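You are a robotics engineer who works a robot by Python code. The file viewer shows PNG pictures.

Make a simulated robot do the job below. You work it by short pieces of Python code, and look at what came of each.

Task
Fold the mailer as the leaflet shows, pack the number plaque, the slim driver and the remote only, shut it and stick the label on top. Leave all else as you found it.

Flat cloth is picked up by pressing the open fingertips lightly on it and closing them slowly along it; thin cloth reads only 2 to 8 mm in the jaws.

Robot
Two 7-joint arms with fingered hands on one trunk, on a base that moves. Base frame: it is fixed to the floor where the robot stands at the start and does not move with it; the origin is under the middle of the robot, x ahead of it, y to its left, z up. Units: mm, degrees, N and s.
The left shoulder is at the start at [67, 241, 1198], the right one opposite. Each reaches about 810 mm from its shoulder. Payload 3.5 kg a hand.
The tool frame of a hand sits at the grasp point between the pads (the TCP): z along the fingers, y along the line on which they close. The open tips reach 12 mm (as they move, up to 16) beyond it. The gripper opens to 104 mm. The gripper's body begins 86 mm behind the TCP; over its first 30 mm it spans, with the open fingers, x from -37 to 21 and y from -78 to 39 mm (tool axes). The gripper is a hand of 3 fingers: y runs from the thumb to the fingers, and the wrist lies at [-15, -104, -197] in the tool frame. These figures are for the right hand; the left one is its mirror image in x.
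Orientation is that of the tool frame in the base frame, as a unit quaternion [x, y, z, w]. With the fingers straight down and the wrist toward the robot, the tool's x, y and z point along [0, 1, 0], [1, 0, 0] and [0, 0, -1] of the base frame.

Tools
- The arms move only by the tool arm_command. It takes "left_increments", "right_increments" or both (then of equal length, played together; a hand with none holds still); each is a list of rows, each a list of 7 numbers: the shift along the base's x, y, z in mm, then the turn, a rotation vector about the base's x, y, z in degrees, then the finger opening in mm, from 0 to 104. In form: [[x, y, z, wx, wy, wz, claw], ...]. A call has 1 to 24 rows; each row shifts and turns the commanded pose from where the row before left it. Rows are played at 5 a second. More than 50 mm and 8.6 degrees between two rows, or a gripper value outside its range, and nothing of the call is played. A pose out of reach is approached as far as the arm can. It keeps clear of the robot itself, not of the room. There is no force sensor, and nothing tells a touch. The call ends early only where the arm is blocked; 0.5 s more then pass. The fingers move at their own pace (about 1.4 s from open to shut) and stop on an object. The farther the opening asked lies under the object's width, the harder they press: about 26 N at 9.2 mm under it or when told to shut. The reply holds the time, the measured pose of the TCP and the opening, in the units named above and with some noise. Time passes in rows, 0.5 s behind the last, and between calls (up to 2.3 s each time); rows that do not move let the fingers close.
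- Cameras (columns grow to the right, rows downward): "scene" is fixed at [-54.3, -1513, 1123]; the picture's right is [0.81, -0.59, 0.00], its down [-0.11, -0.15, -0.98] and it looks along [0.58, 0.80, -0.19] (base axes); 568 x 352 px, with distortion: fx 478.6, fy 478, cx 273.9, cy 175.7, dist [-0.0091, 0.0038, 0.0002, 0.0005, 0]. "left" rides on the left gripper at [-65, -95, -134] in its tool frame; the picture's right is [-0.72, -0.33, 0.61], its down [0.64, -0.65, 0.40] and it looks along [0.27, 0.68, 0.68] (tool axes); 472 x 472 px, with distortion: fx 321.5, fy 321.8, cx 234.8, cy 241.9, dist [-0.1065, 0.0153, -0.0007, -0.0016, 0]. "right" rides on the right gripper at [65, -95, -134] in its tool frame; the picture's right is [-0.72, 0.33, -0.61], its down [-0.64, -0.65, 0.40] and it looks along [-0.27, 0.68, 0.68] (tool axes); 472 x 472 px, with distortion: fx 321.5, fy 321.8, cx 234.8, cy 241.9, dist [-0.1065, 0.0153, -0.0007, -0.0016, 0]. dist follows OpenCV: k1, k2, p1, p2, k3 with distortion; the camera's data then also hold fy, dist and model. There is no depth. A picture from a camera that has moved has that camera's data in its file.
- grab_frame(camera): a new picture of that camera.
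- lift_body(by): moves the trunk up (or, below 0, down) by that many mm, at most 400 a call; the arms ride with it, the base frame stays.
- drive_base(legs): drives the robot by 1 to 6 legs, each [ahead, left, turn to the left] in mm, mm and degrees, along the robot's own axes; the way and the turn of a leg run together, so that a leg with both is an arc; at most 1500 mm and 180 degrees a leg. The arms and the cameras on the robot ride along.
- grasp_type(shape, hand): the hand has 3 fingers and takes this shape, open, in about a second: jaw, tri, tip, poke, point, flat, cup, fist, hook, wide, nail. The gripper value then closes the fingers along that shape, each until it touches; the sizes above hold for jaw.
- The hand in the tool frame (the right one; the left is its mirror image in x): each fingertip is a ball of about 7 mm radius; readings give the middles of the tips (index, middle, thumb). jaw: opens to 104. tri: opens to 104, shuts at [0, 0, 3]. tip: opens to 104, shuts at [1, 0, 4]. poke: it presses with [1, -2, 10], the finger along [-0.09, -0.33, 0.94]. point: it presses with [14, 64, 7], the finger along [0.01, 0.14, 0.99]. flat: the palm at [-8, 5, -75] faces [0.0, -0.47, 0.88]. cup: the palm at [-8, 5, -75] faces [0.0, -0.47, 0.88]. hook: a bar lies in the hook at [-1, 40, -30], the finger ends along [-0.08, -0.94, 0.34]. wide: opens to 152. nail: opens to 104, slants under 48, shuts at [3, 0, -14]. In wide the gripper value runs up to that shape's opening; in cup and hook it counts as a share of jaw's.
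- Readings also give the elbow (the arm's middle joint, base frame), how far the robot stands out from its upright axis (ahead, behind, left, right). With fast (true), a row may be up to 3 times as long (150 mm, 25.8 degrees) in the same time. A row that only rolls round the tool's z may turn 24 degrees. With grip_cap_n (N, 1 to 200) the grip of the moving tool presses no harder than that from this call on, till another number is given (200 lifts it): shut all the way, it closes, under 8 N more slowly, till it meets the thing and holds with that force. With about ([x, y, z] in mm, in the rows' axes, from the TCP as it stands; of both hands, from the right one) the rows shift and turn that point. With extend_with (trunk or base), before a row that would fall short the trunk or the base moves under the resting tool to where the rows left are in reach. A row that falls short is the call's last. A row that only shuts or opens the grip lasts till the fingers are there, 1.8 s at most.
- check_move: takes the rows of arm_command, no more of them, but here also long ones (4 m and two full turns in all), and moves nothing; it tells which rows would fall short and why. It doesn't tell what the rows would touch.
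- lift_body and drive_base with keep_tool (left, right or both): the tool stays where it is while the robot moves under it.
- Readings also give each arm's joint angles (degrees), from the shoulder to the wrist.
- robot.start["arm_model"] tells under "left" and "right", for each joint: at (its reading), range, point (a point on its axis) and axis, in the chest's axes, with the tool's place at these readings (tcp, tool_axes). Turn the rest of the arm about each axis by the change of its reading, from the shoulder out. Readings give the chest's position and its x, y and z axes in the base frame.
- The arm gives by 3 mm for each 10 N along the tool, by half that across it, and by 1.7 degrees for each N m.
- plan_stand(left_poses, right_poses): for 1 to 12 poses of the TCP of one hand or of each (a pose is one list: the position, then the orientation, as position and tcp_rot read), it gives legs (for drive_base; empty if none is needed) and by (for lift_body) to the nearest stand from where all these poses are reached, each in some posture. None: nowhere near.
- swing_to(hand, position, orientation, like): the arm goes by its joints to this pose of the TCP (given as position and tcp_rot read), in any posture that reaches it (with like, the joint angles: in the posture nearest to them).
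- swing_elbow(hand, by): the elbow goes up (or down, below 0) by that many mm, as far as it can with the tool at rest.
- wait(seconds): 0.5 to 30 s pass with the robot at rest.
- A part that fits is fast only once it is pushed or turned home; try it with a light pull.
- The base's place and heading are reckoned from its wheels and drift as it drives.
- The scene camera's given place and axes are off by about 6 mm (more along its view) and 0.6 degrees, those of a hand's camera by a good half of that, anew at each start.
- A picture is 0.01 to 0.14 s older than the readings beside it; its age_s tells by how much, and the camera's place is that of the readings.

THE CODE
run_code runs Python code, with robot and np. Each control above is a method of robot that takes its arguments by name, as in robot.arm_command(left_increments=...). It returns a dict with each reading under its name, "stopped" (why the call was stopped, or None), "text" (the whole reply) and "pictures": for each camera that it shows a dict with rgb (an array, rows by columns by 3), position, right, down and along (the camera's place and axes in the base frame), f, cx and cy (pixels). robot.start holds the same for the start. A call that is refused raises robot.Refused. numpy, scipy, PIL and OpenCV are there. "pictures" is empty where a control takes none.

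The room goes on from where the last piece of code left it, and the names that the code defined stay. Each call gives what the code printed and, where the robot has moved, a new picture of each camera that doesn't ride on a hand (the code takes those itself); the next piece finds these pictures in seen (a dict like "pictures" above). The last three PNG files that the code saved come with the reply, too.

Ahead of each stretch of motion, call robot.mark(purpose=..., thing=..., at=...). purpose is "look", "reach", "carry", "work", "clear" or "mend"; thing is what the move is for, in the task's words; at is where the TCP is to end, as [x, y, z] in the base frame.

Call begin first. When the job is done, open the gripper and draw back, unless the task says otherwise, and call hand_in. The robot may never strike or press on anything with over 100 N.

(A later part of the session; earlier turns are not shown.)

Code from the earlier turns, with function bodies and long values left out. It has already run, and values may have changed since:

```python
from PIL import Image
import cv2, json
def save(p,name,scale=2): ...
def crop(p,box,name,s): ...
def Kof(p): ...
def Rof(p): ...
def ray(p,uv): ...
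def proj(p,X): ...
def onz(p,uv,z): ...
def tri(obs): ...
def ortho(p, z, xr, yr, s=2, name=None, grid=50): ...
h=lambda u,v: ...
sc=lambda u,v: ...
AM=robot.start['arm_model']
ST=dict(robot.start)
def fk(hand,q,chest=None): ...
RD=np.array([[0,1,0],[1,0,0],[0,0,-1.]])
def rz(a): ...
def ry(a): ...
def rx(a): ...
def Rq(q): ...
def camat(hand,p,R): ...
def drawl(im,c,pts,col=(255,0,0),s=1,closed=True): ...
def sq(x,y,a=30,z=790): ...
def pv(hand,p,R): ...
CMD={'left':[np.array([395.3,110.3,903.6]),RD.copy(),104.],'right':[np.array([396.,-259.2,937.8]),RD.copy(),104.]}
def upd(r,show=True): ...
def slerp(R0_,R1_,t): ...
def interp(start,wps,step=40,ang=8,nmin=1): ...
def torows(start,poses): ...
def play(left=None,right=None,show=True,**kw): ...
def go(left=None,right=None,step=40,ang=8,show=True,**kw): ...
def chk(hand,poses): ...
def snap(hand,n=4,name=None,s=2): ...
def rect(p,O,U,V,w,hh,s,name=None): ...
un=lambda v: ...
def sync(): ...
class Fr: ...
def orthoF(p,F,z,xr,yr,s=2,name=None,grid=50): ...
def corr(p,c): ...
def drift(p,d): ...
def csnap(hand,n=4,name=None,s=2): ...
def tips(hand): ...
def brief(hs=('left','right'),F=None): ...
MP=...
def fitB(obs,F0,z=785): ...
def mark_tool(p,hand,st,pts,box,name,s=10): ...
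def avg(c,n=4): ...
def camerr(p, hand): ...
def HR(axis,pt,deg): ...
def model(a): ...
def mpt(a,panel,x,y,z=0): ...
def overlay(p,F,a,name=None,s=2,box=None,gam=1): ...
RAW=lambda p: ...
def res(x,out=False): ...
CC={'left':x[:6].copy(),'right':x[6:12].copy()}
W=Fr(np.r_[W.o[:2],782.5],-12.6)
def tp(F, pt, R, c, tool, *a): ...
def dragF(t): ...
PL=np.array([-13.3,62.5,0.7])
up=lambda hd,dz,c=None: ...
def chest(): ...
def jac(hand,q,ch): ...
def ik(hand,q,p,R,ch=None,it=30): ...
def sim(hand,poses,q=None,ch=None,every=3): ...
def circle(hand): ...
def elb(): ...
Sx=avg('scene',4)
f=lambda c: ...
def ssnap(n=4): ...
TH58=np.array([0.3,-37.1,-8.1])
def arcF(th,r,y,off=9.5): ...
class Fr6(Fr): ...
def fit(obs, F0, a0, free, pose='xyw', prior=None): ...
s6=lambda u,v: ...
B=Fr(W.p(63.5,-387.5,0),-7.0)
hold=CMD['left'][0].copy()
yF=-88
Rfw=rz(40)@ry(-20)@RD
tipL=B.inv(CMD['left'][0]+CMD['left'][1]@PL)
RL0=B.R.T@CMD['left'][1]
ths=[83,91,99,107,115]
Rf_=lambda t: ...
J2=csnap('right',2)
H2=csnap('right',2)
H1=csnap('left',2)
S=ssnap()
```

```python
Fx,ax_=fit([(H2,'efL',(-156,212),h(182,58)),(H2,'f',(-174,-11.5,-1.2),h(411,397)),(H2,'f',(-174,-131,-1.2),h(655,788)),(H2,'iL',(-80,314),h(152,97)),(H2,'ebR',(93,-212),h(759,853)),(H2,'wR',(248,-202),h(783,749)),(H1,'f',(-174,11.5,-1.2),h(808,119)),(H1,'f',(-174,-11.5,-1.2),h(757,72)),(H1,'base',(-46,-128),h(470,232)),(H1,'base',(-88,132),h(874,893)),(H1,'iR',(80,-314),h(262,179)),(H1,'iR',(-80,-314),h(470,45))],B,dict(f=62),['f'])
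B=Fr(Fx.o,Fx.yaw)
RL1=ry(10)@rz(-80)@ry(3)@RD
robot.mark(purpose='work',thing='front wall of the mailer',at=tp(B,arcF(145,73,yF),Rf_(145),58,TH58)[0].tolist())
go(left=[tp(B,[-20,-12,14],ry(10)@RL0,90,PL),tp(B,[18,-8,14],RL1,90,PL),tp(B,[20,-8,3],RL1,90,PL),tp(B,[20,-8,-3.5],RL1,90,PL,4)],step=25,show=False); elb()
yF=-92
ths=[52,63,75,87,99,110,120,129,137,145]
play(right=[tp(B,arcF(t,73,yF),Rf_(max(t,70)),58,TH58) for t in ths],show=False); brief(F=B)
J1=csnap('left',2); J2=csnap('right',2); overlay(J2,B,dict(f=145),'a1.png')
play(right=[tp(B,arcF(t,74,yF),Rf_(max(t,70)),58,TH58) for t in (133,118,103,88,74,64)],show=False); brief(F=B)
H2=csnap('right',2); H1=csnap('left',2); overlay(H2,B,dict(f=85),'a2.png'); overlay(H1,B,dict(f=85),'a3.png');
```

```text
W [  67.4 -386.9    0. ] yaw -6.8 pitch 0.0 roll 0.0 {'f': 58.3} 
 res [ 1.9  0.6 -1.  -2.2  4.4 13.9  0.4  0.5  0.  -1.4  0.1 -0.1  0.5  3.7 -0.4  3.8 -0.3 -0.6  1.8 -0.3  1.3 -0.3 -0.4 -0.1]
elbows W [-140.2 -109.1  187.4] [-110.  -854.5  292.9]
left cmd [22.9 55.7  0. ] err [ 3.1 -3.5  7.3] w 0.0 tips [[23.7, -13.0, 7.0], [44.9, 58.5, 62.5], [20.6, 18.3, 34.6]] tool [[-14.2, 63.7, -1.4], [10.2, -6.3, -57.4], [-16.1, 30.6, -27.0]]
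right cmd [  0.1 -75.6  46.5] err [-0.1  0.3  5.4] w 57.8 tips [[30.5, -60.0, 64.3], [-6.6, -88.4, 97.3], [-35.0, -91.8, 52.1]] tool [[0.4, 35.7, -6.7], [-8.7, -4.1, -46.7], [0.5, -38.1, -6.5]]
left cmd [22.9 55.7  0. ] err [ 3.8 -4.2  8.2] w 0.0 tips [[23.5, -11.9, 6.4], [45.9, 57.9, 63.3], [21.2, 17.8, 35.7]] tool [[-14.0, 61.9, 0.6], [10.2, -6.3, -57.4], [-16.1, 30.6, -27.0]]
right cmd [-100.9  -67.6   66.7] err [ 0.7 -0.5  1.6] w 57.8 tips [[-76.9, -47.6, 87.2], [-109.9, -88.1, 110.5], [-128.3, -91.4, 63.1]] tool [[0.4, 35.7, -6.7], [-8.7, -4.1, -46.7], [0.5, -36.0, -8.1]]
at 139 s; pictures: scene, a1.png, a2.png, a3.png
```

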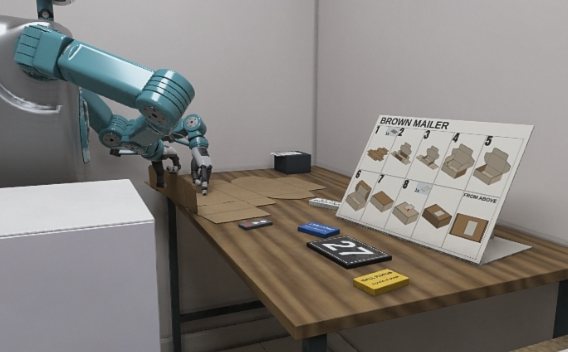

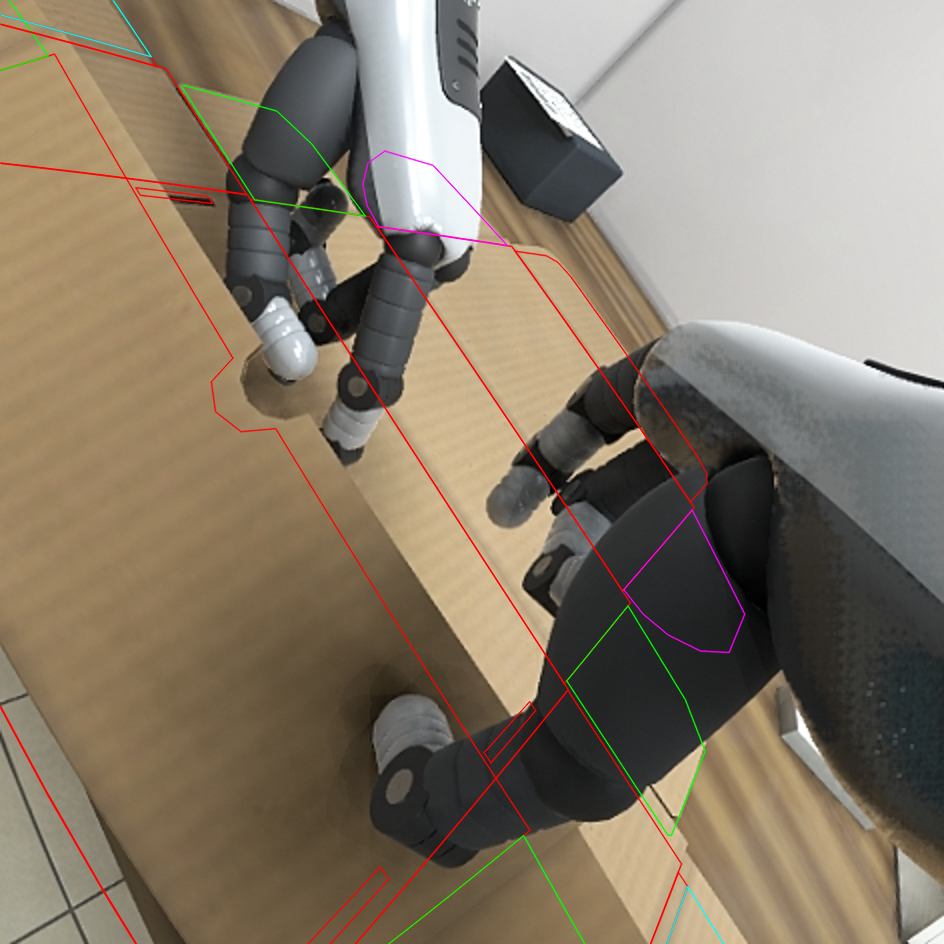

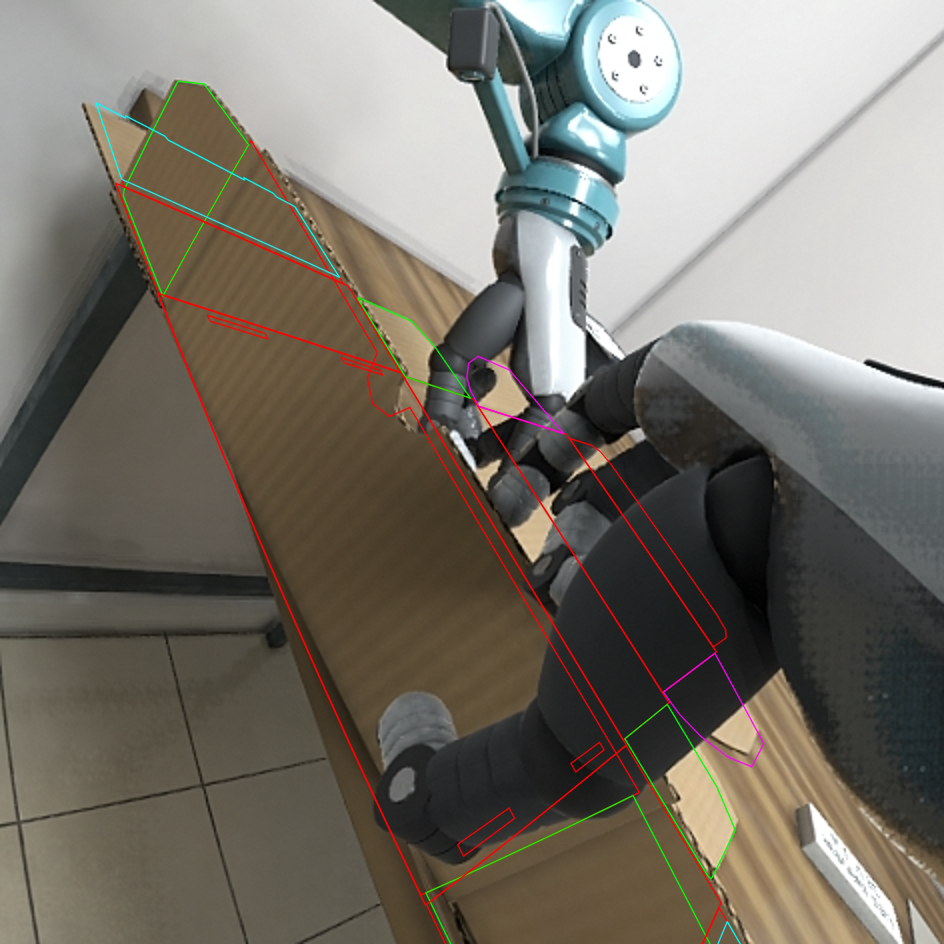

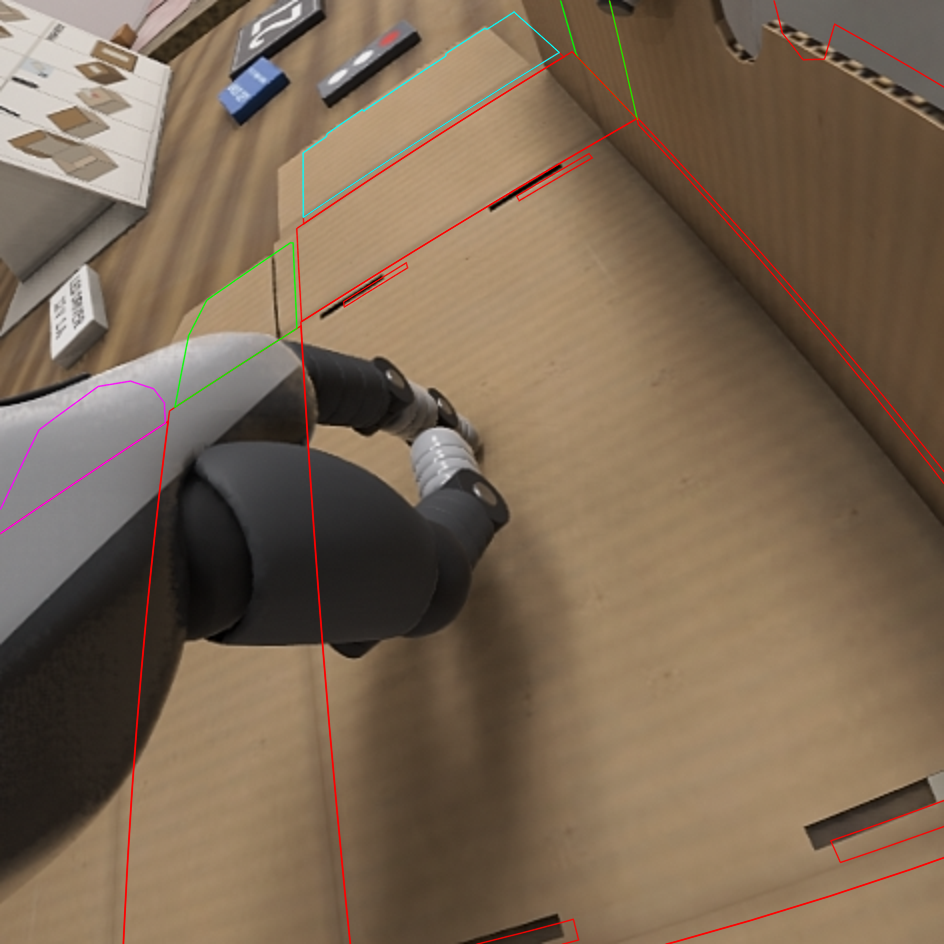

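```python
S=ssnap()
Fx,ax_=fit([(H2,'efL',(-156,212),h(178,82)),(H2,'f',(-174,-11.5,-1.2),h(430,422)),(H2,'f',((-174,-11.5,-1.2),(-174,-131,-1.2)),h(665,783)),(H2,'iL',(-80,314),h(87,104)),(H2,'wR',(248,-202),h(752,751)),(H1,'f',(-174,11.5,-1.2),h(770,27)),(H1,'f',((-174,11.5,-1.2),(-174,130,-1.2)),h(940,114)),(H1,'base',(-46,-128),h(525,187)),(H1,'base',(46,-128),h(352,296)),(H1,'base',(-28.5,128),h(810,838)),(H1,'iR',(80,-314),h(279,169)),(H1,'iR',(-80,-314),h(494,27))],B,dict(f=85),['f'])
B=Fr(Fx.o,Fx.yaw); AN=dict(f=ax_['f'])
fit([(J2,'f',((-174,-11.5,-2.5),(-174,-131,-2.5)),h(520,733)),(J2,'f',((-174,-11.5,-2.5),(-174,-131,-2.5)),h(60,43)),(J2,'f',(-174,-11.5,-2.5),h(312,416))],B,dict(f=140),['f'],'')
overlay(S,B,AN,'c3.png',6,(100,100,340,260)); overlay(H2,B,AN,'a2.png');overlay(H1,B,AN,'a1.png')
for n in ('cLf','cRf','iLf','iRf'): print(n,W.inv(B.p(*MP[n],0)))
```

```text
W [  75.3 -389.     0. ] yaw -4.6 pitch 0.0 roll 0.0 {'f': 85.1} 
 res [ 1.3  2.7  1.7  2.7 -2.9  1.8  0.  -1.4  0.3  7.6  1.2 -0.6 -0.3 -0.3 -0.1  0.2  1.9 -0.1  0.2  0.  -5.2 -0.1]
W [  75.3 -389.     0. ] yaw -4.6 pitch 0.0 roll 0.0 {'f': 137.2} 
 res [-2.   0.4 -5.1  0.5]
cLf [ -30.1 -270.5    0. ]
cRf [   6.5 -532.     0. ]
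iLf [-47.4 -89.2   0. ]
iRf [  39.6 -711.1    0. ]
at 139 s; pictures: c3.png, a2.png, a1.png
```

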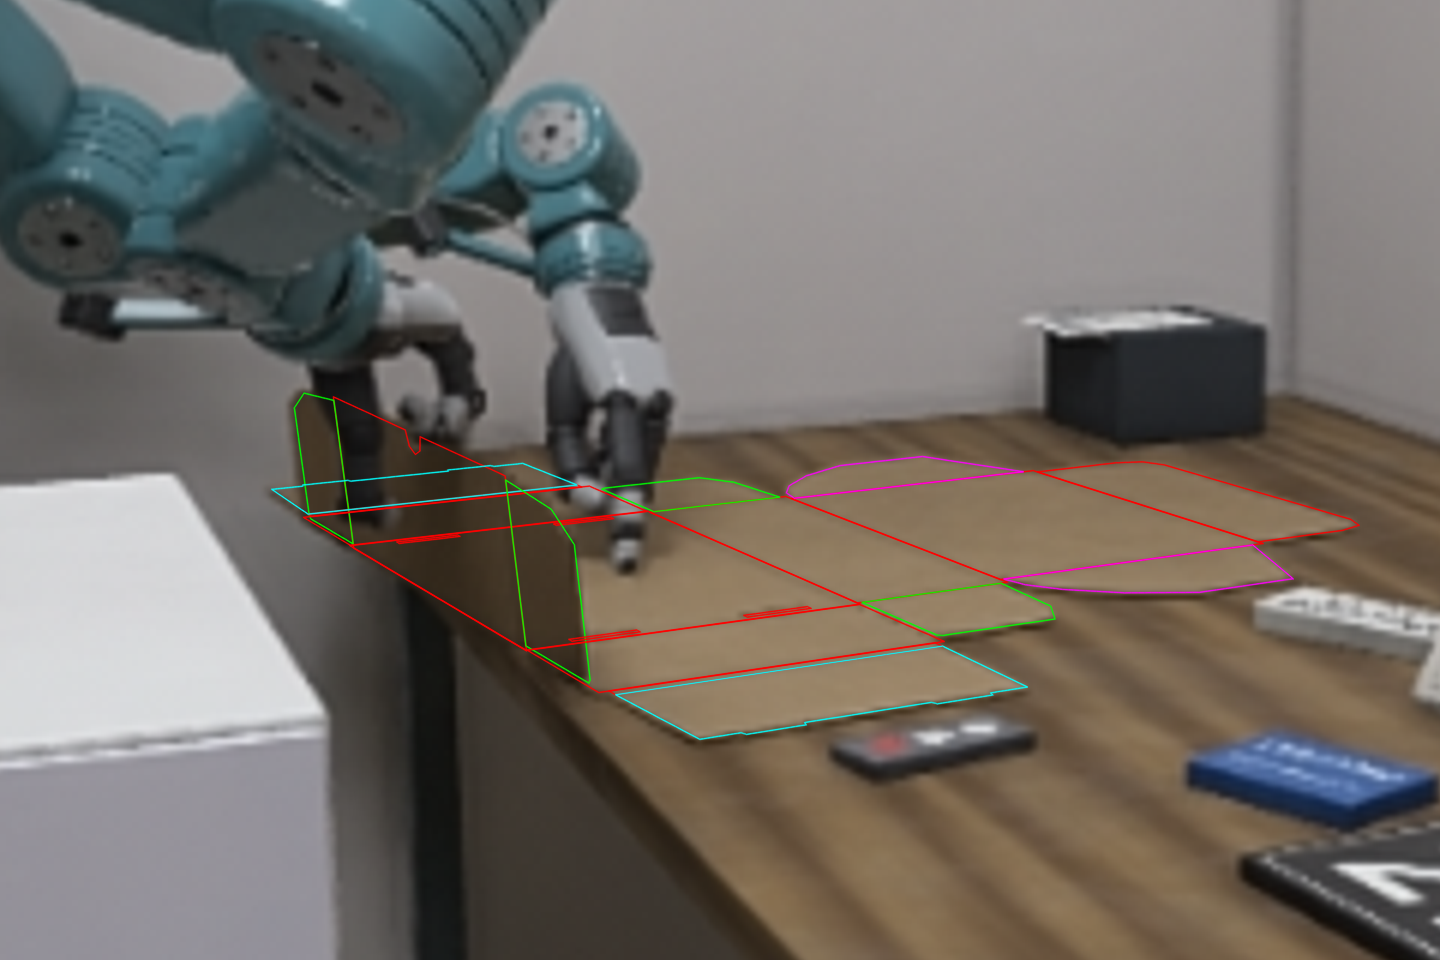

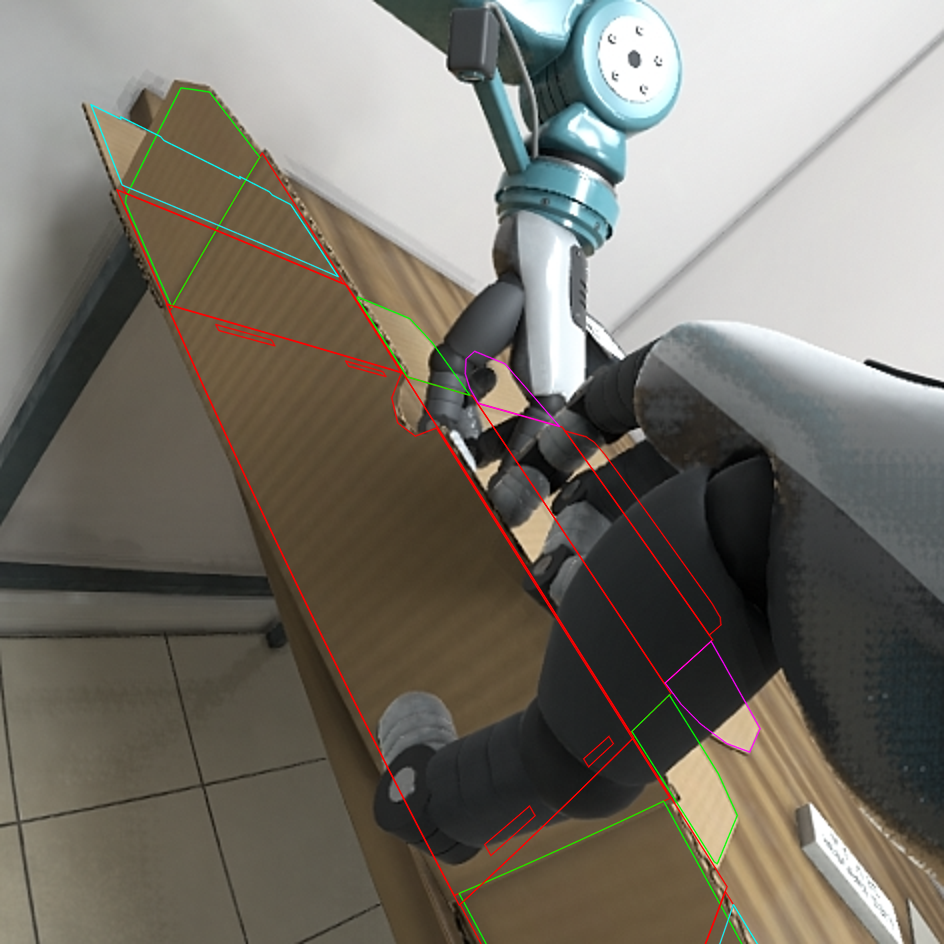

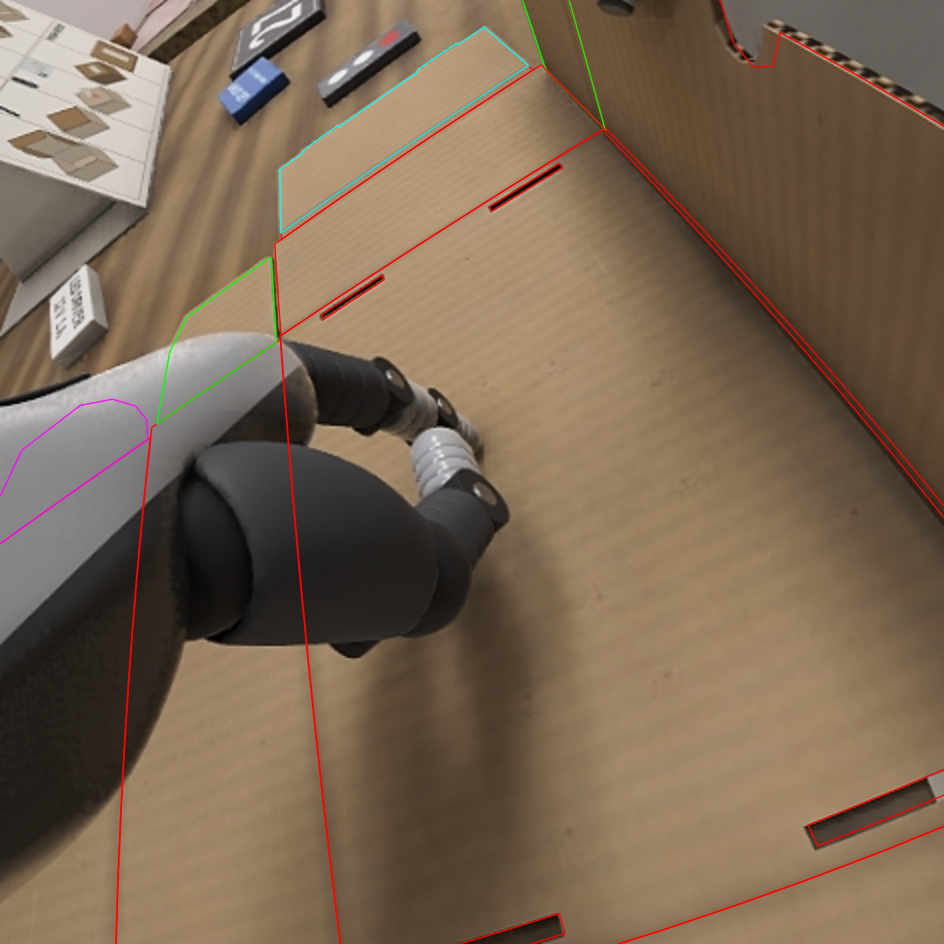

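```python
def toolview(p,P0,Rt,x,name=None,yr=(-190,120),zr=(-270,30),s=3):
    O=np.array(P0)+Rt@[x,yr[0],zr[0]]
    im=rect(p,O,Rt[:,1],Rt[:,2],yr[1]-yr[0],zr[1]-zr[0],s)
    im=(255*(im/255.)**.7).astype(np.uint8)
    for y in range(-180,yr[1],20):
        cv2.putText(im,str(y),((y-yr[0])*s-14,12),0,.4,(255,0,0),1)
        for z in range(-260,zr[1],20): cv2.drawMarker(im,((y-yr[0])*s,(z-zr[0])*s),(255,255,0),cv2.MARKER_CROSS,5)
    for z in range(-260,zr[1],20): cv2.putText(im,str(z),(0,(z-zr[0])*s+4),0,.4,(255,0,0),1)
    if name: Image.fromarray(im).save(name)
    return im
cSx=corr(Sx,CC['scene'])
a=toolview(cSx,[664,53.8,787.8],Rq([0.778,0.628,0.002,0.001]),-8); b=toolview(cSx,[685.1,-415.8,807.8],Rq([0.773,0.619,0.088,0.108]),-5)
Image.fromarray(np.hstack([a,b])).save('c1.png')
```

```text
at 139 s; pictures: c1.png
```

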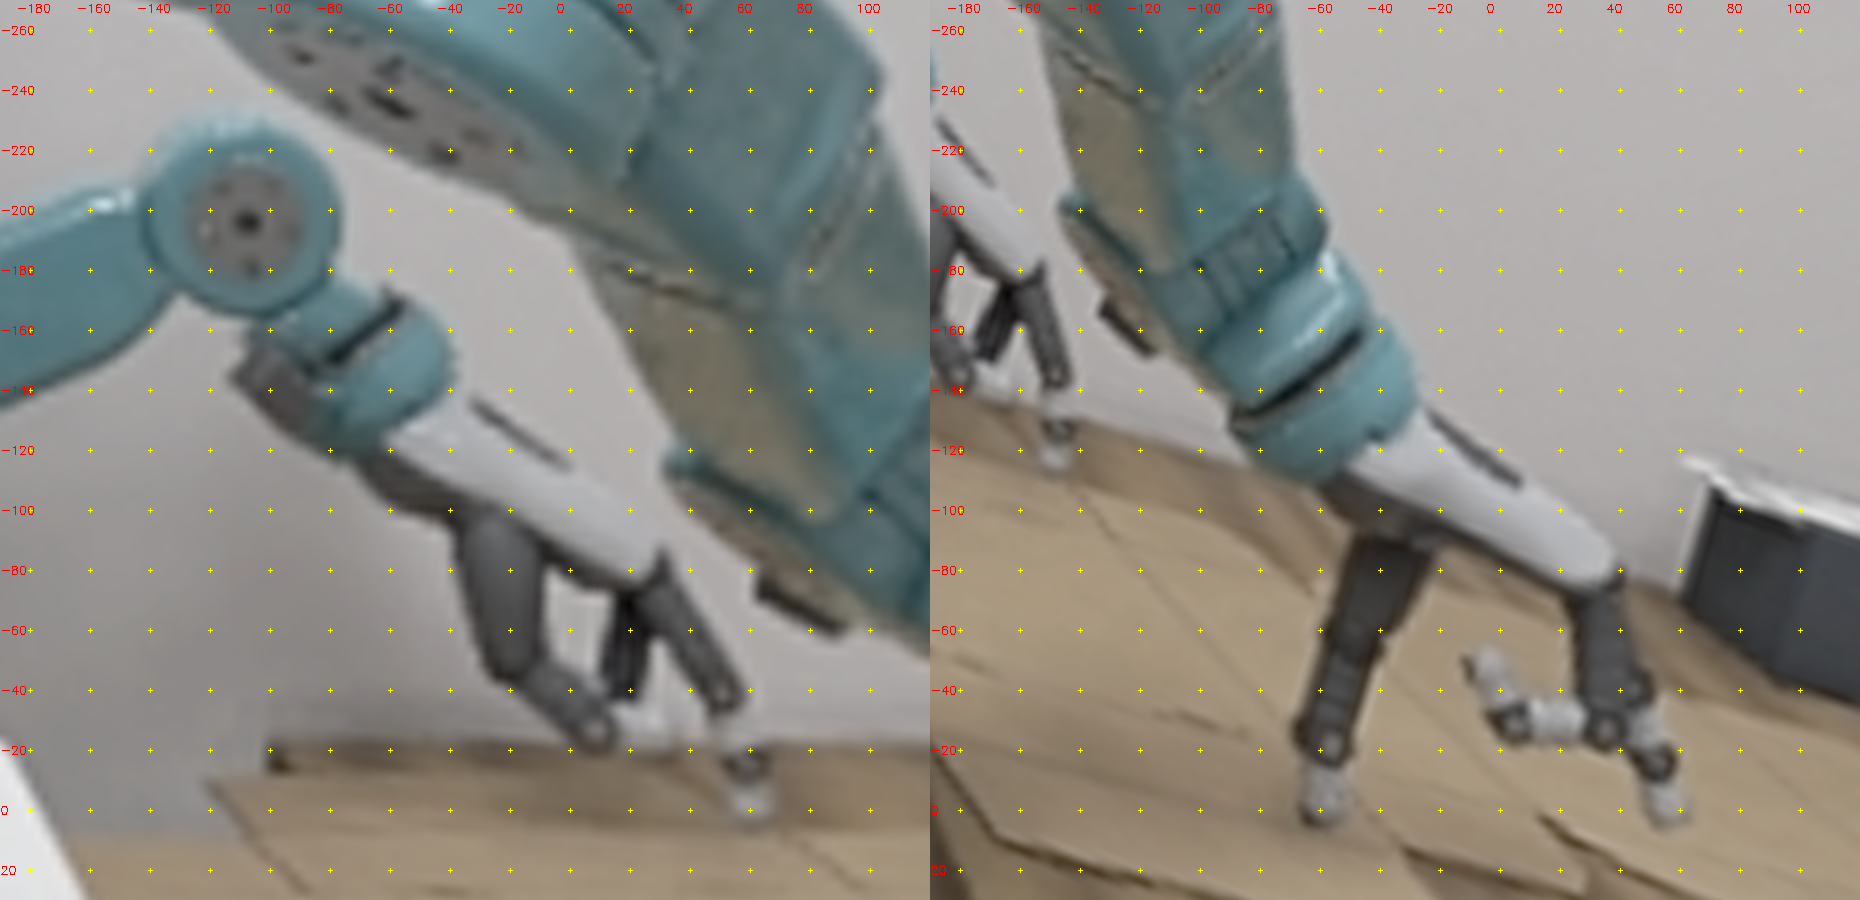

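```python
def lerp(a,b,t): return np.array(a,float)*(1-t)+np.array(b,float)*t
def handcaps(shape,w):
    C=[('palm',(4,26,-83),(4,-50,-122),12,14),('palm',(-16,26,-83),(-20,-50,-122),12,14),('flange',(-15,-56,-132),(-15,-72,-154),30,30),('wrist',(-15,-104,-197),(-15,-104,-197),38,38),('cam',(65,-100,-139),(65,-100,-139),23,23),('stalk',(10,-72,-148),(60,-100,-142),7,7)]
    def chain(n,P,r): return [(n+str(i),P[i],P[i+1],r[i],r[i+1]) for i in range(len(P)-1)]
    curl=[(-16,32,-78),(-12,35,-31),(-10,7,-30),(-9,-4,-47)]
    if shape in('jaw','tip'):
        t=(w-14)/90; bow=4*t*(1-t)
        F=[(32,-78),lerp((42,-34),(47,-36),t)+[3.5*bow,0],lerp((29,-12),(53,-15),t)+[4*bow,0],(7+w/2,3.5)]
        T=[(6,-30,-92),(3,*lerp((-36,-50),(-48,-54),t)),(1,*lerp((-25,-19),(-58,-22),t)),(0,-8-w/2,2.5)]
        C+=chain('ix',[(6 if shape=='jaw' else 1,*p) for p in F],[10,8.5,7.5,6.4])+chain('mid',[(x,*p) for x,p in zip((-16,-13,-12,-11),F)] if shape=='jaw' else curl,[10,8.5,7.5,6.4])+chain('th',T,[15,12,10,8])
    if shape=='nail':
        t=np.clip((w-40)/18,0,1)
        C+=chain('ix',[(6,32,-78),(3,56,-44),(2,*lerp((44,-24),(47,-21),t)),(1,*lerp((26,-14),(35,-7),t))],[10,8.5,7.5,6.4])+chain('mid',curl,[10,8.5,7.5,6.4])+chain('th',[(6,-30,-92),(3,-46,-53),(1,*lerp((-51,-19),(-57,-20),t)),(0,*lerp((-28,-14.5),(-37,-8),t))],[15,12,10,8])
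    if shape=='point':
        C+=chain('ix',[(6,30,-78),(10,51,-40),(12,59,-16),(13.5,63,0)],[10,8.5,7.5,6.4])+chain('mid',[(-16,26,-76),(-13,18,-40),(-11,-4,-40),(-10,-6,-57)],[10,8.5,7.5,6.4])+chain('th',[(6,-23,-92),(14,-17,-50),(20,9,-27),(17,31,-26)],[15,12,10,8])
    return C
_sp={}
def spheres(hand,shape,w):
    k=(hand,shape,round(w))
    if k not in _sp:
        N=[];P=[];Rr=[]
        for n,a,b,r0,r1 in handcaps(shape,w):
            a=np.array(a,float); b=np.array(b,float); m=max(1,int(np.linalg.norm(b-a)/5))
            for t in np.linspace(0,1,m+1): N.append(n); P.append(lerp(a,b,t)); Rr.append(r0+(r1-r0)*t)
        P=np.array(P)
        if hand=='left': P[:,0]*=-1
        _sp[k]=(N,P,np.array(Rr))
    return _sp[k]
def polyd(P,poly):
    poly=np.array(poly,float); A=poly; Bq=np.roll(poly,-1,0); d=Bq-A
    t=np.clip(((P[:,None,:]-A)*d).sum(-1)/(d*d).sum(-1),0,1); D=np.linalg.norm(P[:,None,:]-A-t[...,None]*d,axis=-1).min(1)
    c=((A[:,1]>P[:,None,1])!=(Bq[:,1]>P[:,None,1]))&(P[:,None,0]<d[:,0]*(P[:,None,1]-A[:,1])/np.where(d[:,1]==0,1e-9,d[:,1])+A[:,0])
    return np.where(c.sum(1)%2==1,0,D)
def clear(hand,shape,pose,F,a,lim=8,other=None):
    N,P,Rr=spheres(hand,shape,pose[2]); X=pose[0]+P@pose[1].T; Xb=F.inv(X); out={}
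    for k,(T,poly) in model(a).items():
        if k[:2] in('sf','sb'): continue
        q=(Xb-T[:3,3])@T[:3,:3]; d=np.hypot(polyd(q[:,:2],poly),q[:,2]+1.25)-1.25-Rr
        for i in np.where(d<lim)[0]: out[N[i]+'-'+k]=min(out.get(N[i]+'-'+k,99),d[i])
    Xw=W.inv(X); d=np.hypot(np.maximum(-Xw[:,0],0),np.maximum(Xw[:,2]+2.5,0))-Rr
    if d.min()<lim: out[N[d.argmin()]+'-table']=d.min()
    d=8-Xw[:,1]-Rr
    if d.min()<25: out[N[d.argmin()]+'-ROOMWALL']=d.min()
    if other:
        N2,P2,R2=spheres(*other[:2],other[2][2]); X2=other[2][0]+P2@other[2][1].T; D=np.linalg.norm(X[:,None]-X2,axis=-1)-Rr[:,None]-R2
        if D.min()<25: i,j=np.unravel_index(D.argmin(),D.shape); out[N[i]+'-other '+N2[j]]=D.min()
    return {k:int(round(v)) for k,v in sorted(out.items(),key=lambda e:e[1])}
HS=np.array([[0,1,0],[0,0,1],[1,0,0.]])   # right hand on edge: x up, y ahead, z to the left
def Rside(sig,rho,psi): return rz(psi)@rx(-sig)@ry(rho)@HS
def FT(w): return np.array([-2.5,7+w/2,3.5])
def tilted(F,al,u=0):
    Rr=W.R@ry(-al)@W.R.T; pv=W.p(u,0,-2.5); G=Fr6(pv+Rr@(F.o-pv),F.yaw); G.R=Rr@F.R; return G
wB=50
def backpose(th,F,r=132,y=-156):
    a=dict(AN,b=th,lid=min(th/52,1)*16,wR=min(th/52,1)*18)
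    c=mpt(a,'wR',88.5+r,y,-2.5-11); k=np.clip(th/100,0,1)
    return tp(F,c,Rside(25-5*k,60-55*k,-25*(1-k)),wB,FT(wB)),a
Gt=tilted(B,12); aT=dict(AN,b=-4,lid=-2)
print('wing point tilted',B.inv(Gt.p(mpt(aT,'wR',220,-156,-2.5))))
for y in (-235,-200,-175,-156):
    p=tp(B,[215-(-156-y)*.3,y,15],Rside(25,60,-25),wB,FT(wB)); print(y,clear('right','jaw',p,Gt,aT,12))
HL=tp(B,[10,-55,6],RD,90,PL)
for th in (15,30,50,70,90,110,125,135):
    p,a=backpose(th,B); print(th,B.inv(p[0]),clear('right','jaw',p,B,a,8,('left','point',HL)),'| L',clear('left','point',HL,B,a,5))
ps=[tp(B,[190,-235,70],Rside(25,60,-25),wB,FT(wB)),tp(B,[190,-235,15],Rside(25,60,-25),wB,FT(wB)),tp(B,[215,-156,15],Rside(25,60,-25),wB,FT(wB))]+[backpose(t,B)[0] for t in (15,30,50,70,90,110,125,135)]
full=interp(CMD['right'],[up('right',50)]+ps,70,14); chk('right',full); sim('right',full,every=2);
```

```text
wing point tilted [ 214.8 -155.4   52.4]
-235 {'mid1-table': 5}
-200 {'mid1-table': 5, 'th2-wR': 8}
-175 {'mid1-table': 5, 'th2-wR': 7}
-156 {'mid1-table': 5, 'palm-ebR': 5, 'th2-lid': 7, 'th2-wR': 7}
15 [ 204.2 -143.3   53.3] {'ix1-wR': 0, 'ix0-wR': 1, 'ix2-wR': 2, 'mid1-wR': 7, 'mid2-wR': 7} | L {'ix2-base': 0, 'ix2-table': 3}
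30 [ 184.1 -145.2   89. ] {'ix0-wR': 3, 'ix2-wR': 4, 'ix1-wR': 5, 'mid2-wR': 5, 'mid1-wR': 8} | L {'ix2-base': 0, 'ix2-table': 3}
50 [ 141.1 -148.6  124.5] {'mid2-wR': 3, 'ix2-wR': 6} | L {'ix2-base': 0, 'ix2-table': 3}
70 [  94.9 -152.6  139.6] {'mid2-wR': 3, 'ix2-wR': 7} | L {'ix2-base': 0, 'ix2-table': 3}
90 [  46.9 -157.2  138.5] {'mid2-wR': 2, 'ix2-wR': 7} | L {'ix2-base': 0, 'ix2-table': 3}
110 [   2.2 -159.7  124.2] {'mid2-wR': 0, 'th1-wR': 3, 'th0-wR': 3} | L {'ix2-base': 0, 'ix2-table': 3}
125 [ -26.8 -159.7  106. ] {'th1-wR': -12, 'th0-wR': -5, 'mid2-wR': -1, 'th2-wR': 0} | L {'wrist-tuck': -20, 'ix2-base': 0, 'flange-tuck': 1, 'ix2-table': 3, 'flange-lid': 4}
135 [ -43.1 -159.7   89.9] {'th1-wR': -11, 'th2-wR': -11, 'mid2-wR': -1, 'th0-wR': 6} | L {'flange-lid': -28, 'flange-tuck': -24, 'palm-lid': -13, 'cam-tuck': -12, 'ix0-lid': -8, 'stalk-tuck': -8, 'mid0-lid': -5, 'wrist-tuck': -3, 'th0-lid': 0, 'ix2-base': 0, 'ix2-table': 3}
every row is in reach
right fingertips at the last pose, as now bent (base frame): [[590.0, -341.0, 873.0], [546.0, -377.0, 882.0], [519.0, -334.0, 880.0]]
r 1 e0.0 q [  84   46 -112  134    2  -49   92] elb [-106 -874  347] wr [-101 -607  262] tcp [   5 -476  115]
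r 3 e0.0 q [  82   49 -105  123   14  -42  106] elb [-115 -883  347] wr [ -41 -627  259] tcp [  67 -500  111]
r 5 e0.0 q [  83   47 -101  110   31  -36  116] elb [-110 -878  348] wr [  20 -647  258] tcp [ 130 -524  107]
r 7 e0.0 q [  84   43 -101   94   54  -32  119] elb [ -95 -862  352] wr [  83 -668  257] tcp [ 192 -547  103]
r 9 e0.0 q [ 84  37 -98  74  83 -34 114] elb [ -75 -833  348] wr [ 148 -690  257] tcp [ 254 -571  100]
r 11 e0.0 q [ 76  27 -92  51  99 -35 102] elb [ -64 -786  307] wr [ 181 -701  201] tcp [ 286 -583   43]
r 13 e0.0 q [ 77  14 -94  41  97 -35 107] elb [ -46 -719  304] wr [ 195 -619  201] tcp [ 299 -501   43]
r 15 e0.0 q [ 79  26 -95  62  90 -25 100] elb [ -58 -784  320] wr [ 167 -647  224] tcp [ 278 -507   89]
r 17 e0.0 q [ 79  46 -97  90  93 -10  75] elb [-109 -873  336] wr [  89 -702  235] tcp [ 190 -527  140]
r 19 e0.0 q [ 42  54 -59  99 123 -19  11] elb [-200 -903  257] wr [  21 -747  186] tcp [ 100 -547  124]
r 21 e0.0 q [ 30  55 -54 103 126 -17   1] elb [-238 -910  241] wr [ -24 -753  152] tcp [  55 -553   90]
at 139 s; pictures: scene
```

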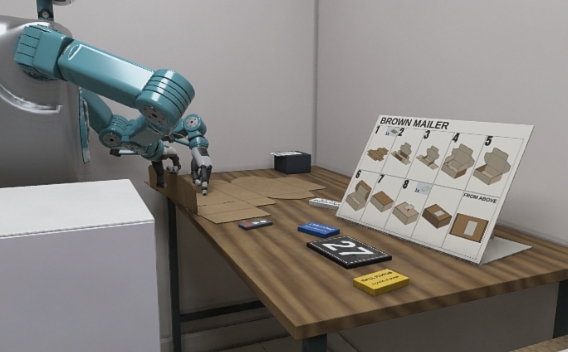

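```python
wB=56
def backpose(th,F,r=113,y=-143):
    a=dict(AN,b=th,lid=min(th/52,1)*13,wR=min(th/52,1)*15)
    c=mpt(a,'wR',88.5+r,y,-2.5-10)
    return tp(F,c,Rside(np.interp(th,[0,90,135],[24,16,18]),np.interp(th,[0,20,90,135],[62,58,12,-18]),np.interp(th,[0,90],[-12,0])),wB,FT(wB)),a
R0b=Rside(24,62,-12)
for y in (-235,-200,-175,-156,-143):
    p=tp(B,[197-(-143-y)*.1,y,16],R0b,wB,FT(wB)); print(y,clear('right','jaw',p,Gt,aT,12))
RH=rz(-12)@RD; HL=tp(B,[10,-50,6],RH,90,PL)
for th in (12,30,50,70,90,110,120,130):
    p,a=backpose(th,B); print(th,B.inv(p[0]),clear('right','jaw',p,B,a,8,('left','point',HL)),'| L',clear('left','point',HL,B,a,5))
sh=W.R@[60,0,0]; c,C=chest(); ch=(c+sh,C)
ps=[tp(B,[188,-235,70],R0b,wB,FT(wB)),tp(B,[188,-235,16],R0b,wB,FT(wB)),tp(B,[197,-143,16],R0b,wB,FT(wB))]+[backpose(t,B)[0] for t in (15,30,50,70,90,110,120,130)]
st=[CMD['right'][0]+sh+[0,0,50],CMD['right'][1],58]
full=interp(st,ps,40,8); sim('right',full,ch=ch,every=3);
Rss=ry(12)@rz(-88)@ry(3)@RD
SS=tp(B,[-75,95,6],Rss,90,PL); print(clear('left','point',SS,B,AN,12))
lp=interp([CMD['left'][0]+sh,CMD['left'][1],90],[tp(B,[-60,90,30],Rss,90,PL),SS,tp(B,[-50,70,50],Rss,90,PL),tp(B,[15,-40,50],RH,90,PL),HL],50,12); sim('left',lp,ch=ch,every=2)
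chk('left',[(p-sh,R,c) for p,R,c in lp]);
```

```text
-235 {'mid1-table': 6}
-200 {'mid1-table': 6}
-175 {'mid1-table': 6}
-156 {'mid1-table': 6, 'palm-ebR': 9, 'mid0-ebR': 11}
-143 {'palm-ebR': 2, 'mid0-ebR': 6, 'mid1-table': 6}
12 [ 187.7 -132.    44.1] {'ix0-wR': -2, 'ix1-wR': -2, 'ix2-wR': 2, 'mid1-table': 4, 'mid2-wR': 5, 'mid1-wR': 6} | L {'ix2-base': 0, 'ix2-table': 3}
30 [ 170.9 -134.5   79.7] {'ix0-wR': 1, 'mid2-wR': 3, 'ix2-wR': 4, 'ix1-wR': 5, 'mid1-wR': 7} | L {'ix2-base': 0, 'ix2-table': 3}
50 [ 136.6 -138.2  109. ] {'mid2-wR': 2, 'ix2-wR': 5} | L {'ix2-base': 0, 'ix2-table': 3}
70 [  96.9 -141.9  122.9] {'mid2-wR': 1, 'ix2-wR': 6} | L {'ix2-base': 0, 'ix2-table': 3}
90 [  54.8 -145.9  122.7] {'mid2-wR': 1, 'ix2-wR': 6} | L {'ix2-base': 0, 'ix2-table': 3}
110 [  14.6 -148.1  108.2] {'mid2-wR': 0, 'ix2-wR': 7} | L {'ix2-base': 0, 'ix2-table': 3}
120 [  -3.3 -149.3   96. ] {'mid2-wR': 0, 'th0-wR': 6, 'ix2-wR': 7} | L {'ix2-base': 0, 'ix2-table': 3}
130 [ -19.  -150.6   80.8] {'mid2-wR': -1, 'th0-wR': 2, 'th1-wR': 4, 'ix2-wR': 8} | L {'wrist-tuck': -37, 'flange-tuck': -18, 'flange-lid': -16, 'palm-lid': -1, 'ix2-base': 0, 'ix2-table': 3}
r 2 e0.0 q [  85   48 -110  131   10  -46   96] elb [ -50 -880  354] wr [ -20 -616  267] tcp [  80 -487  114]
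r 5 e0.0 q [  86   50 -107  122   26  -39  105] elb [ -55 -887  361] wr [  33 -638  269] tcp [ 126 -510  111]
r 8 e0.0 q [  89   49 -107  110   47  -33  109] elb [ -50 -884  370] wr [  86 -662  268] tcp [ 173 -532  108]
r 11 e0.0 q [  91   46 -109   96   75  -29  105] elb [ -39 -873  376] wr [ 140 -688  266] tcp [ 219 -555  105]
r 14 e0.0 q [  88   42 -104   80  102  -35   97] elb [ -28 -857  364] wr [ 191 -716  261] tcp [ 265 -577  102]
r 17 e0.0 q [  79   37 -100   65  111  -35   89] elb [ -21 -832  325] wr [ 208 -726  205] tcp [ 281 -585   47]
r 20 e0.0 q [  83   26 -107   67  102  -29  108] elb [   6 -784  332] wr [ 204 -633  205] tcp [ 277 -493   47]
r 23 e0.0 q [  83   33 -104   76  101  -24   98] elb [  -9 -818  338] wr [ 186 -656  219] tcp [ 263 -499   80]
r 26 e0.0 q [  82   46 -105   94   92   -9   87] elb [ -47 -873  343] wr [ 126 -691  219] tcp [ 210 -512  116]
r 29 e0.0 q [ 46  54 -66 102 117 -14  26] elb [-132 -902  262] wr [  72 -726  184] tcp [ 150 -526  123]
r 32 e0.0 q [ 14  46 -35 102 129 -27 -20] elb [-217 -879  194] wr [  20 -747  127] tcp [  93 -537   96]
r 33 e0.0 q [  8  41 -28  99 132 -34 -33] elb [-238 -863  176] wr [   9 -753  102] tcp [  77 -541   81]
{'ix2-base': 0, 'th1-efL': 4, 'th2-efL': 4, 'ix2-f': 6, 'th2-f': 7, 'ix2-table': 9, 'th1-f': 10, 'ix1-f': 11}
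l 1 e0.0 q [ 31  31 -32  99  68 -84 -39] elb [-136  -53  177] wr [ 107 -187  213] tcp [  75 -287   16]
l 3 e0.0 q [ 20  42 -25 114  75 -84 -40] elb [-192   -1  190] wr [  46 -143  227] tcp [   6 -244   32]
l 5 e0.0 q [ 20  41 -26 114  74 -84 -39] elb [-191   -5  187] wr [  45 -151  225] tcp [   5 -252   30]
l 7 e0.0 q [ 21  38 -27 119  65 -83 -23] elb [-181  -20  179] wr [  36 -181  250] tcp [  21 -284   51]
l 9 e0.0 q [ 17  31 -31 128  40 -83   3] elb [-197  -53  153] wr [  -8 -234  252] tcp [  26 -325   51]
l 11 e0.0 q [ 14  19 -39 131  10 -90  23] elb [-209 -115  125] wr [ -45 -303  252] tcp [  30 -367   51]
l 13 e0.0 q [ 13   5 -49 125 -19 -98  39] elb [-217 -191  113] wr [ -69 -386  248] tcp [  34 -409   51]
l 14 e0.0 q [ 11   6 -51 118 -21 -89  43] elb [-232 -187  111] wr [ -72 -397  204] tcp [  31 -420    7]
every row is in reach
left fingertips at the last pose, as now bent (base frame): [[558.0, -213.0, 793.0], [498.0, -170.0, 850.0], [527.0, -207.0, 820.0]]
at 139 s; pictures: scene
```

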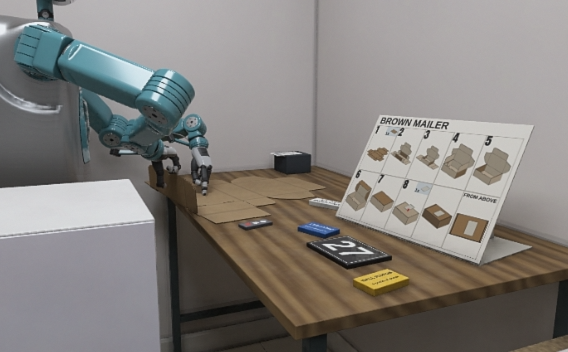

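```python
SH={'left':'point','right':'nail'}
def pathclear(hand,poses,F,a,lim=8,others=None,shape=None):
    oh='left' if hand=='right' else 'right'
    for i,p in enumerate(poses):
        o=others[min(i,len(others)-1)] if others else CMD[oh]
        c=clear(hand,shape or SH[hand],p,F,a,lim,(oh,SH[oh],o))
        if c: print(' ',hand,i,c)
R0b=Rside(24,62,-18)
Rss=ry(8)@RD
lp=interp(CMD['left'],[up('left',40),tp(B,[0,90,85],rz(-45)@ry(6)@RD,90,PL),tp(B,[-55,240,70],Rss,90,PL),tp(B,[-70,258,35],Rss,90,PL),tp(B,[-70,258,9],Rss,90,PL,15)],40,8)
Rnow=B.R.T@CMD['right'][1]
rp=interp(CMD['right'],[up('right',45),(B.p(20,-190,125),B.R@slerp(Rnow,R0b,.5),70),tp(B,[180,-238,75],R0b,80,FT(wB))],40,8)
print(len(lp),len(rp)); pathclear('left',lp,B,AN,8,rp); pathclear('right',rp,B,AN,8,lp); sim('left',lp); sim('right',rp); chk('left',lp); chk('right',rp+[tp(B,[182,-238,16],R0b,wB,FT(wB)),tp(B,[197,-143,16],R0b,wB,FT(wB))]);
```

```text
16 20
  left 15 {'ix2-iL': 3}
l 2 e0.0 q [ 36  29 -31 104  57 -84 -18] elb [-176  -62  183] wr [  48 -208  265] tcp [  59 -298   61]
l 5 e0.0 q [ 25  37 -25 127  43 -88   8] elb [-228  -22  182] wr [ -36 -190  299] tcp [  21 -252   92]
l 8 e0.0 q [  9  42 -16 140  32 -91  28] elb [-293    2  184] wr [-100 -168  294] tcp [ -27 -203   86]
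l 11 e13.5 q [ -7  49  -8 144  25 -92  50] elb [-347   32  211] wr [-139 -142  279] tcp [ -75 -154   79]
l 14 e0.0 q [-20  53  -7 143  17 -78  53] elb [-385   46  236] wr [-170 -134  241] tcp [ -93 -139   31]
l 15 e0.0 q [-20  52  -9 141  16 -76  53] elb [-388   42  233] wr [-170 -134  228] tcp [ -93 -139   18]
r 2 e0.0 q [  84   46 -114  137   -1  -50   88] elb [-106 -874  348] wr [-113 -608  262] tcp [ -10 -477  113]
r 5 e0.0 q [  86   53 -110  129   12  -40   98] elb [-127 -898  363] wr [ -63 -642  269] tcp [  39 -513  118]
r 8 e0.0 q [  90   55 -109  120   30  -32  103] elb [-134 -908  378] wr [ -11 -678  276] tcp [  89 -550  122]
r 11 e0.0 q [  95   53 -112  107   53  -27  104] elb [-123 -900  391] wr [  42 -703  280] tcp [ 138 -576  123]
r 14 e0.0 q [  96   46 -114   92   79  -25  101] elb [ -97 -873  393] wr [  97 -709  275] tcp [ 189 -580  116]
r 17 e0.0 q [  91   38 -108   73  104  -32   95] elb [ -75 -841  374] wr [ 152 -715  269] tcp [ 240 -585  110]
r 19 e0.0 q [  87   32 -102   58  115  -39   94] elb [ -60 -811  357] wr [ 188 -720  264] tcp [ 274 -588  106]
left hand would fall short: row 11, 12 (row 11: joint 4 at its end (1 is at the shoulder); short by 18.0 mm and 6.0 degrees; another posture of the arm reaches the last pose; with extend_with the robot looks for a place from which the rows are in reach)
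left fingertips at the last pose, as now bent (base frame): [[562.0, 87.0, 796.0], [503.0, 116.0, 862.0], [534.0, 86.0, 827.0]]
every row is in reach
right fingertips at the last pose, as now bent (base frame): [[795.0, -342.0, 805.0], [761.0, -354.0, 850.0], [773.0, -306.0, 864.0]]
at 139 s; pictures: scene
```

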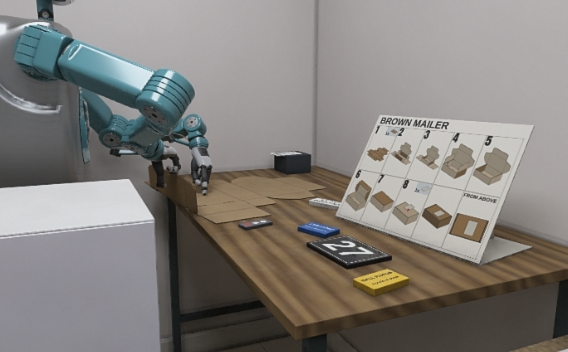

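```python
def swivel(hand,q,ang,ch=None):
    ch=ch or chest(); q=np.array(q,float); t0,R0_,pp,J=jac(hand,q,ch)
    def sw(pp):
        n=un(pp[5]-pp[1]); e=pp[3]-pp[1]; e=e-n*(e@n); d=un(np.array([0,0,-1.])+n*n[2]); s=np.degrees(np.arctan2(np.cross(d,e)@n,d@e)); return s if hand=='left' else -s
    if ang is None: return sw(pp)
    lim=np.array(AM[hand]['range'])
    for i in range(150):
        t,R,pp,J=jac(hand,q,ch); s=sw(pp)
        if abs(s-ang)<1: break
        nv=np.linalg.svd(J)[2][-1]; d=sw(jac(hand,q+nv*.1,ch)[2])-s
        qn=q+nv*1.5*np.sign(d*(ang-s))
        if (qn<lim[:,0]).any() or (qn>lim[:,1]).any(): break
        q=ik(hand,qn,t0,R0_,ch)[0]
    return q
def sim(hand,poses,q=None,ch=None,every=3):
    q=np.array(ST[hand+'_joint angles'] if q is None else q,float)
    for i,(p,R,c) in enumerate(poses):
        q,e,pp=ik(hand,q,p,R,ch)
        if i%every==every-1 or i==len(poses)-1: print(hand[0],i,'e%.1f'%e,'q',q.round(0).astype(int),'sw %d'%swivel(hand,q,None,ch),'elb',W.inv(pp[3]).round(0).astype(int),'wr',W.inv(pp[5]).round(0).astype(int))
    return q
q=np.array(ST['left_joint angles']); print(q,swivel('left',q,None),swivel('right',ST['right_joint angles'],None))
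q0=swivel('left',q,0); print(q0,W.inv(jac('left',q0,chest())[2][3]))
Rss=ry(14)@RD
lpA=interp(CMD['left'],[up('left',35),tp(B,[5,100,62],rz(-45)@ry(10)@RD,90,PL),tp(B,[-45,245,45],Rss,90,PL),tp(B,[-68,258,25],Rss,90,PL),tp(B,[-68,258,9],Rss,90,PL,15)],40,8)
qa=sim('left',lpA,q0); pathclear('left',lpA,B,AN)
Rs2=ry(14)@rz(-86)@ry(3)@RD
lpB=interp(CMD['left'],[up('left',25),tp(B,[-62,105,25],Rs2,90,PL),tp(B,[-74,112,9],Rs2,90,PL,15)],40,8)
qb=sim('left',lpB,q0); pathclear('left',lpB,B,AN)
```

```text
[ 42.   19.5 -35.4  79.6  63.8 -80.8 -42.1] 37.600329864419564 95.24706620367753
[ 34.2  -1.9  -4.4  79.6  35.4 -99.6 -57.9] [-164.9 -206.1  155.4]
l 2 e0.0 q [  27    0   -2  102   29 -107  -43] sw 0 elb [-199 -198  137] wr [  54 -208  257]
l 5 e0.0 q [  17    1    1  123   18 -109  -29] sw 0 elb [-246 -191  120] wr [ -20 -188  286]
l 8 e0.0 q [   8   -1    8  133    9 -110  -17] sw -1 elb [-294 -196  111] wr [ -75 -163  282]
l 11 e0.0 q [   1   -4   16  140    1 -110   -7] sw -2 elb [-334 -207  110] wr [-120 -140  277]
l 14 e0.0 q [  -8   -5   19  139    5 -100  -10] sw 0 elb [-381 -213  115] wr [-145 -131  241]
  left 14 {'ix2-iL': 3}
l 2 e0.0 q [  28    3    0   92   40 -111  -58] sw 3 elb [-191 -178  141] wr [  76 -179  223]
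l 5 e0.0 q [  21   12    1   99   51 -113  -58] sw 13 elb [-231 -128  132] wr [  37 -125  213]
l 6 e0.0 q [  19   13    2  100   51 -112  -59] sw 14 elb [-239 -127  130] wr [  31 -123  205]
  left 6 {'ix2-base': 3, 'th1-efL': 4, 'th2-efL': 4, 'ix2-f': 8}
at 139 s; pictures: none, as the robot has not moved
```

```python
robot.mark(purpose='reach',thing='back wall of the mailer',at=tp(B,[182,-238,16],R0b,wB,FT(wB))[0].tolist())
go(left=[up('left',35)],right=[up('right',40)],step=20,show=False)
r=robot.swing_elbow(hand='left',by=-45); upd(r,False); elb()
Rss=ry(5)@RD
lp=interp(CMD['left'],[tp(B,[15,130,35],rz(-55)@ry(3)@RD,90,PL),tp(B,[-20,235,35],rz(-18)@ry(5)@RD,90,PL),tp(B,[-66,258,25],Rss,90,PL)],40,8)
rp=interp(CMD['right'],[(B.p(20,-190,125),B.R@slerp(Rnow,R0b,.5),70),tp(B,[180,-238,75],R0b,80,FT(wB))],40,8)
pathclear('left',lp,B,AN,8,rp); sim('left',lp); print(len(lp),len(rp))
play(left=lp[:6],right=rp[:6],show=False); elb(); print(ST['left_joint angles'])
```

```text
elbows W [-156.2 -178.9  161.4] [ -98.5 -861.6  337.6]
l 2 e0.0 q [ 19  12  -1 109  40 -97 -39] sw 13 elb [-240 -129  129] wr [  16 -148  241]
l 5 e0.0 q [  5  12   9 124  32 -94 -27] sw 14 elb [-309 -126  118] wr [ -60 -114  244]
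l 8 e0.0 q [ -5   7  17 134  22 -93 -15] sw 13 elb [-363 -147  115] wr [-119 -105  247]
l 11 e0.0 q [-17  -3  17 144   8 -87  -6] sw 6 elb [-426 -202  127] wr [-177 -135  237]
12 18
elbows W [-312.5 -103.1  127. ] [-130.8 -904.1  371.6]
[4.3, 17.2, 6.9, 124.8, 35.4, -91.0, -22.5]
at 143 s; pictures: scene
```

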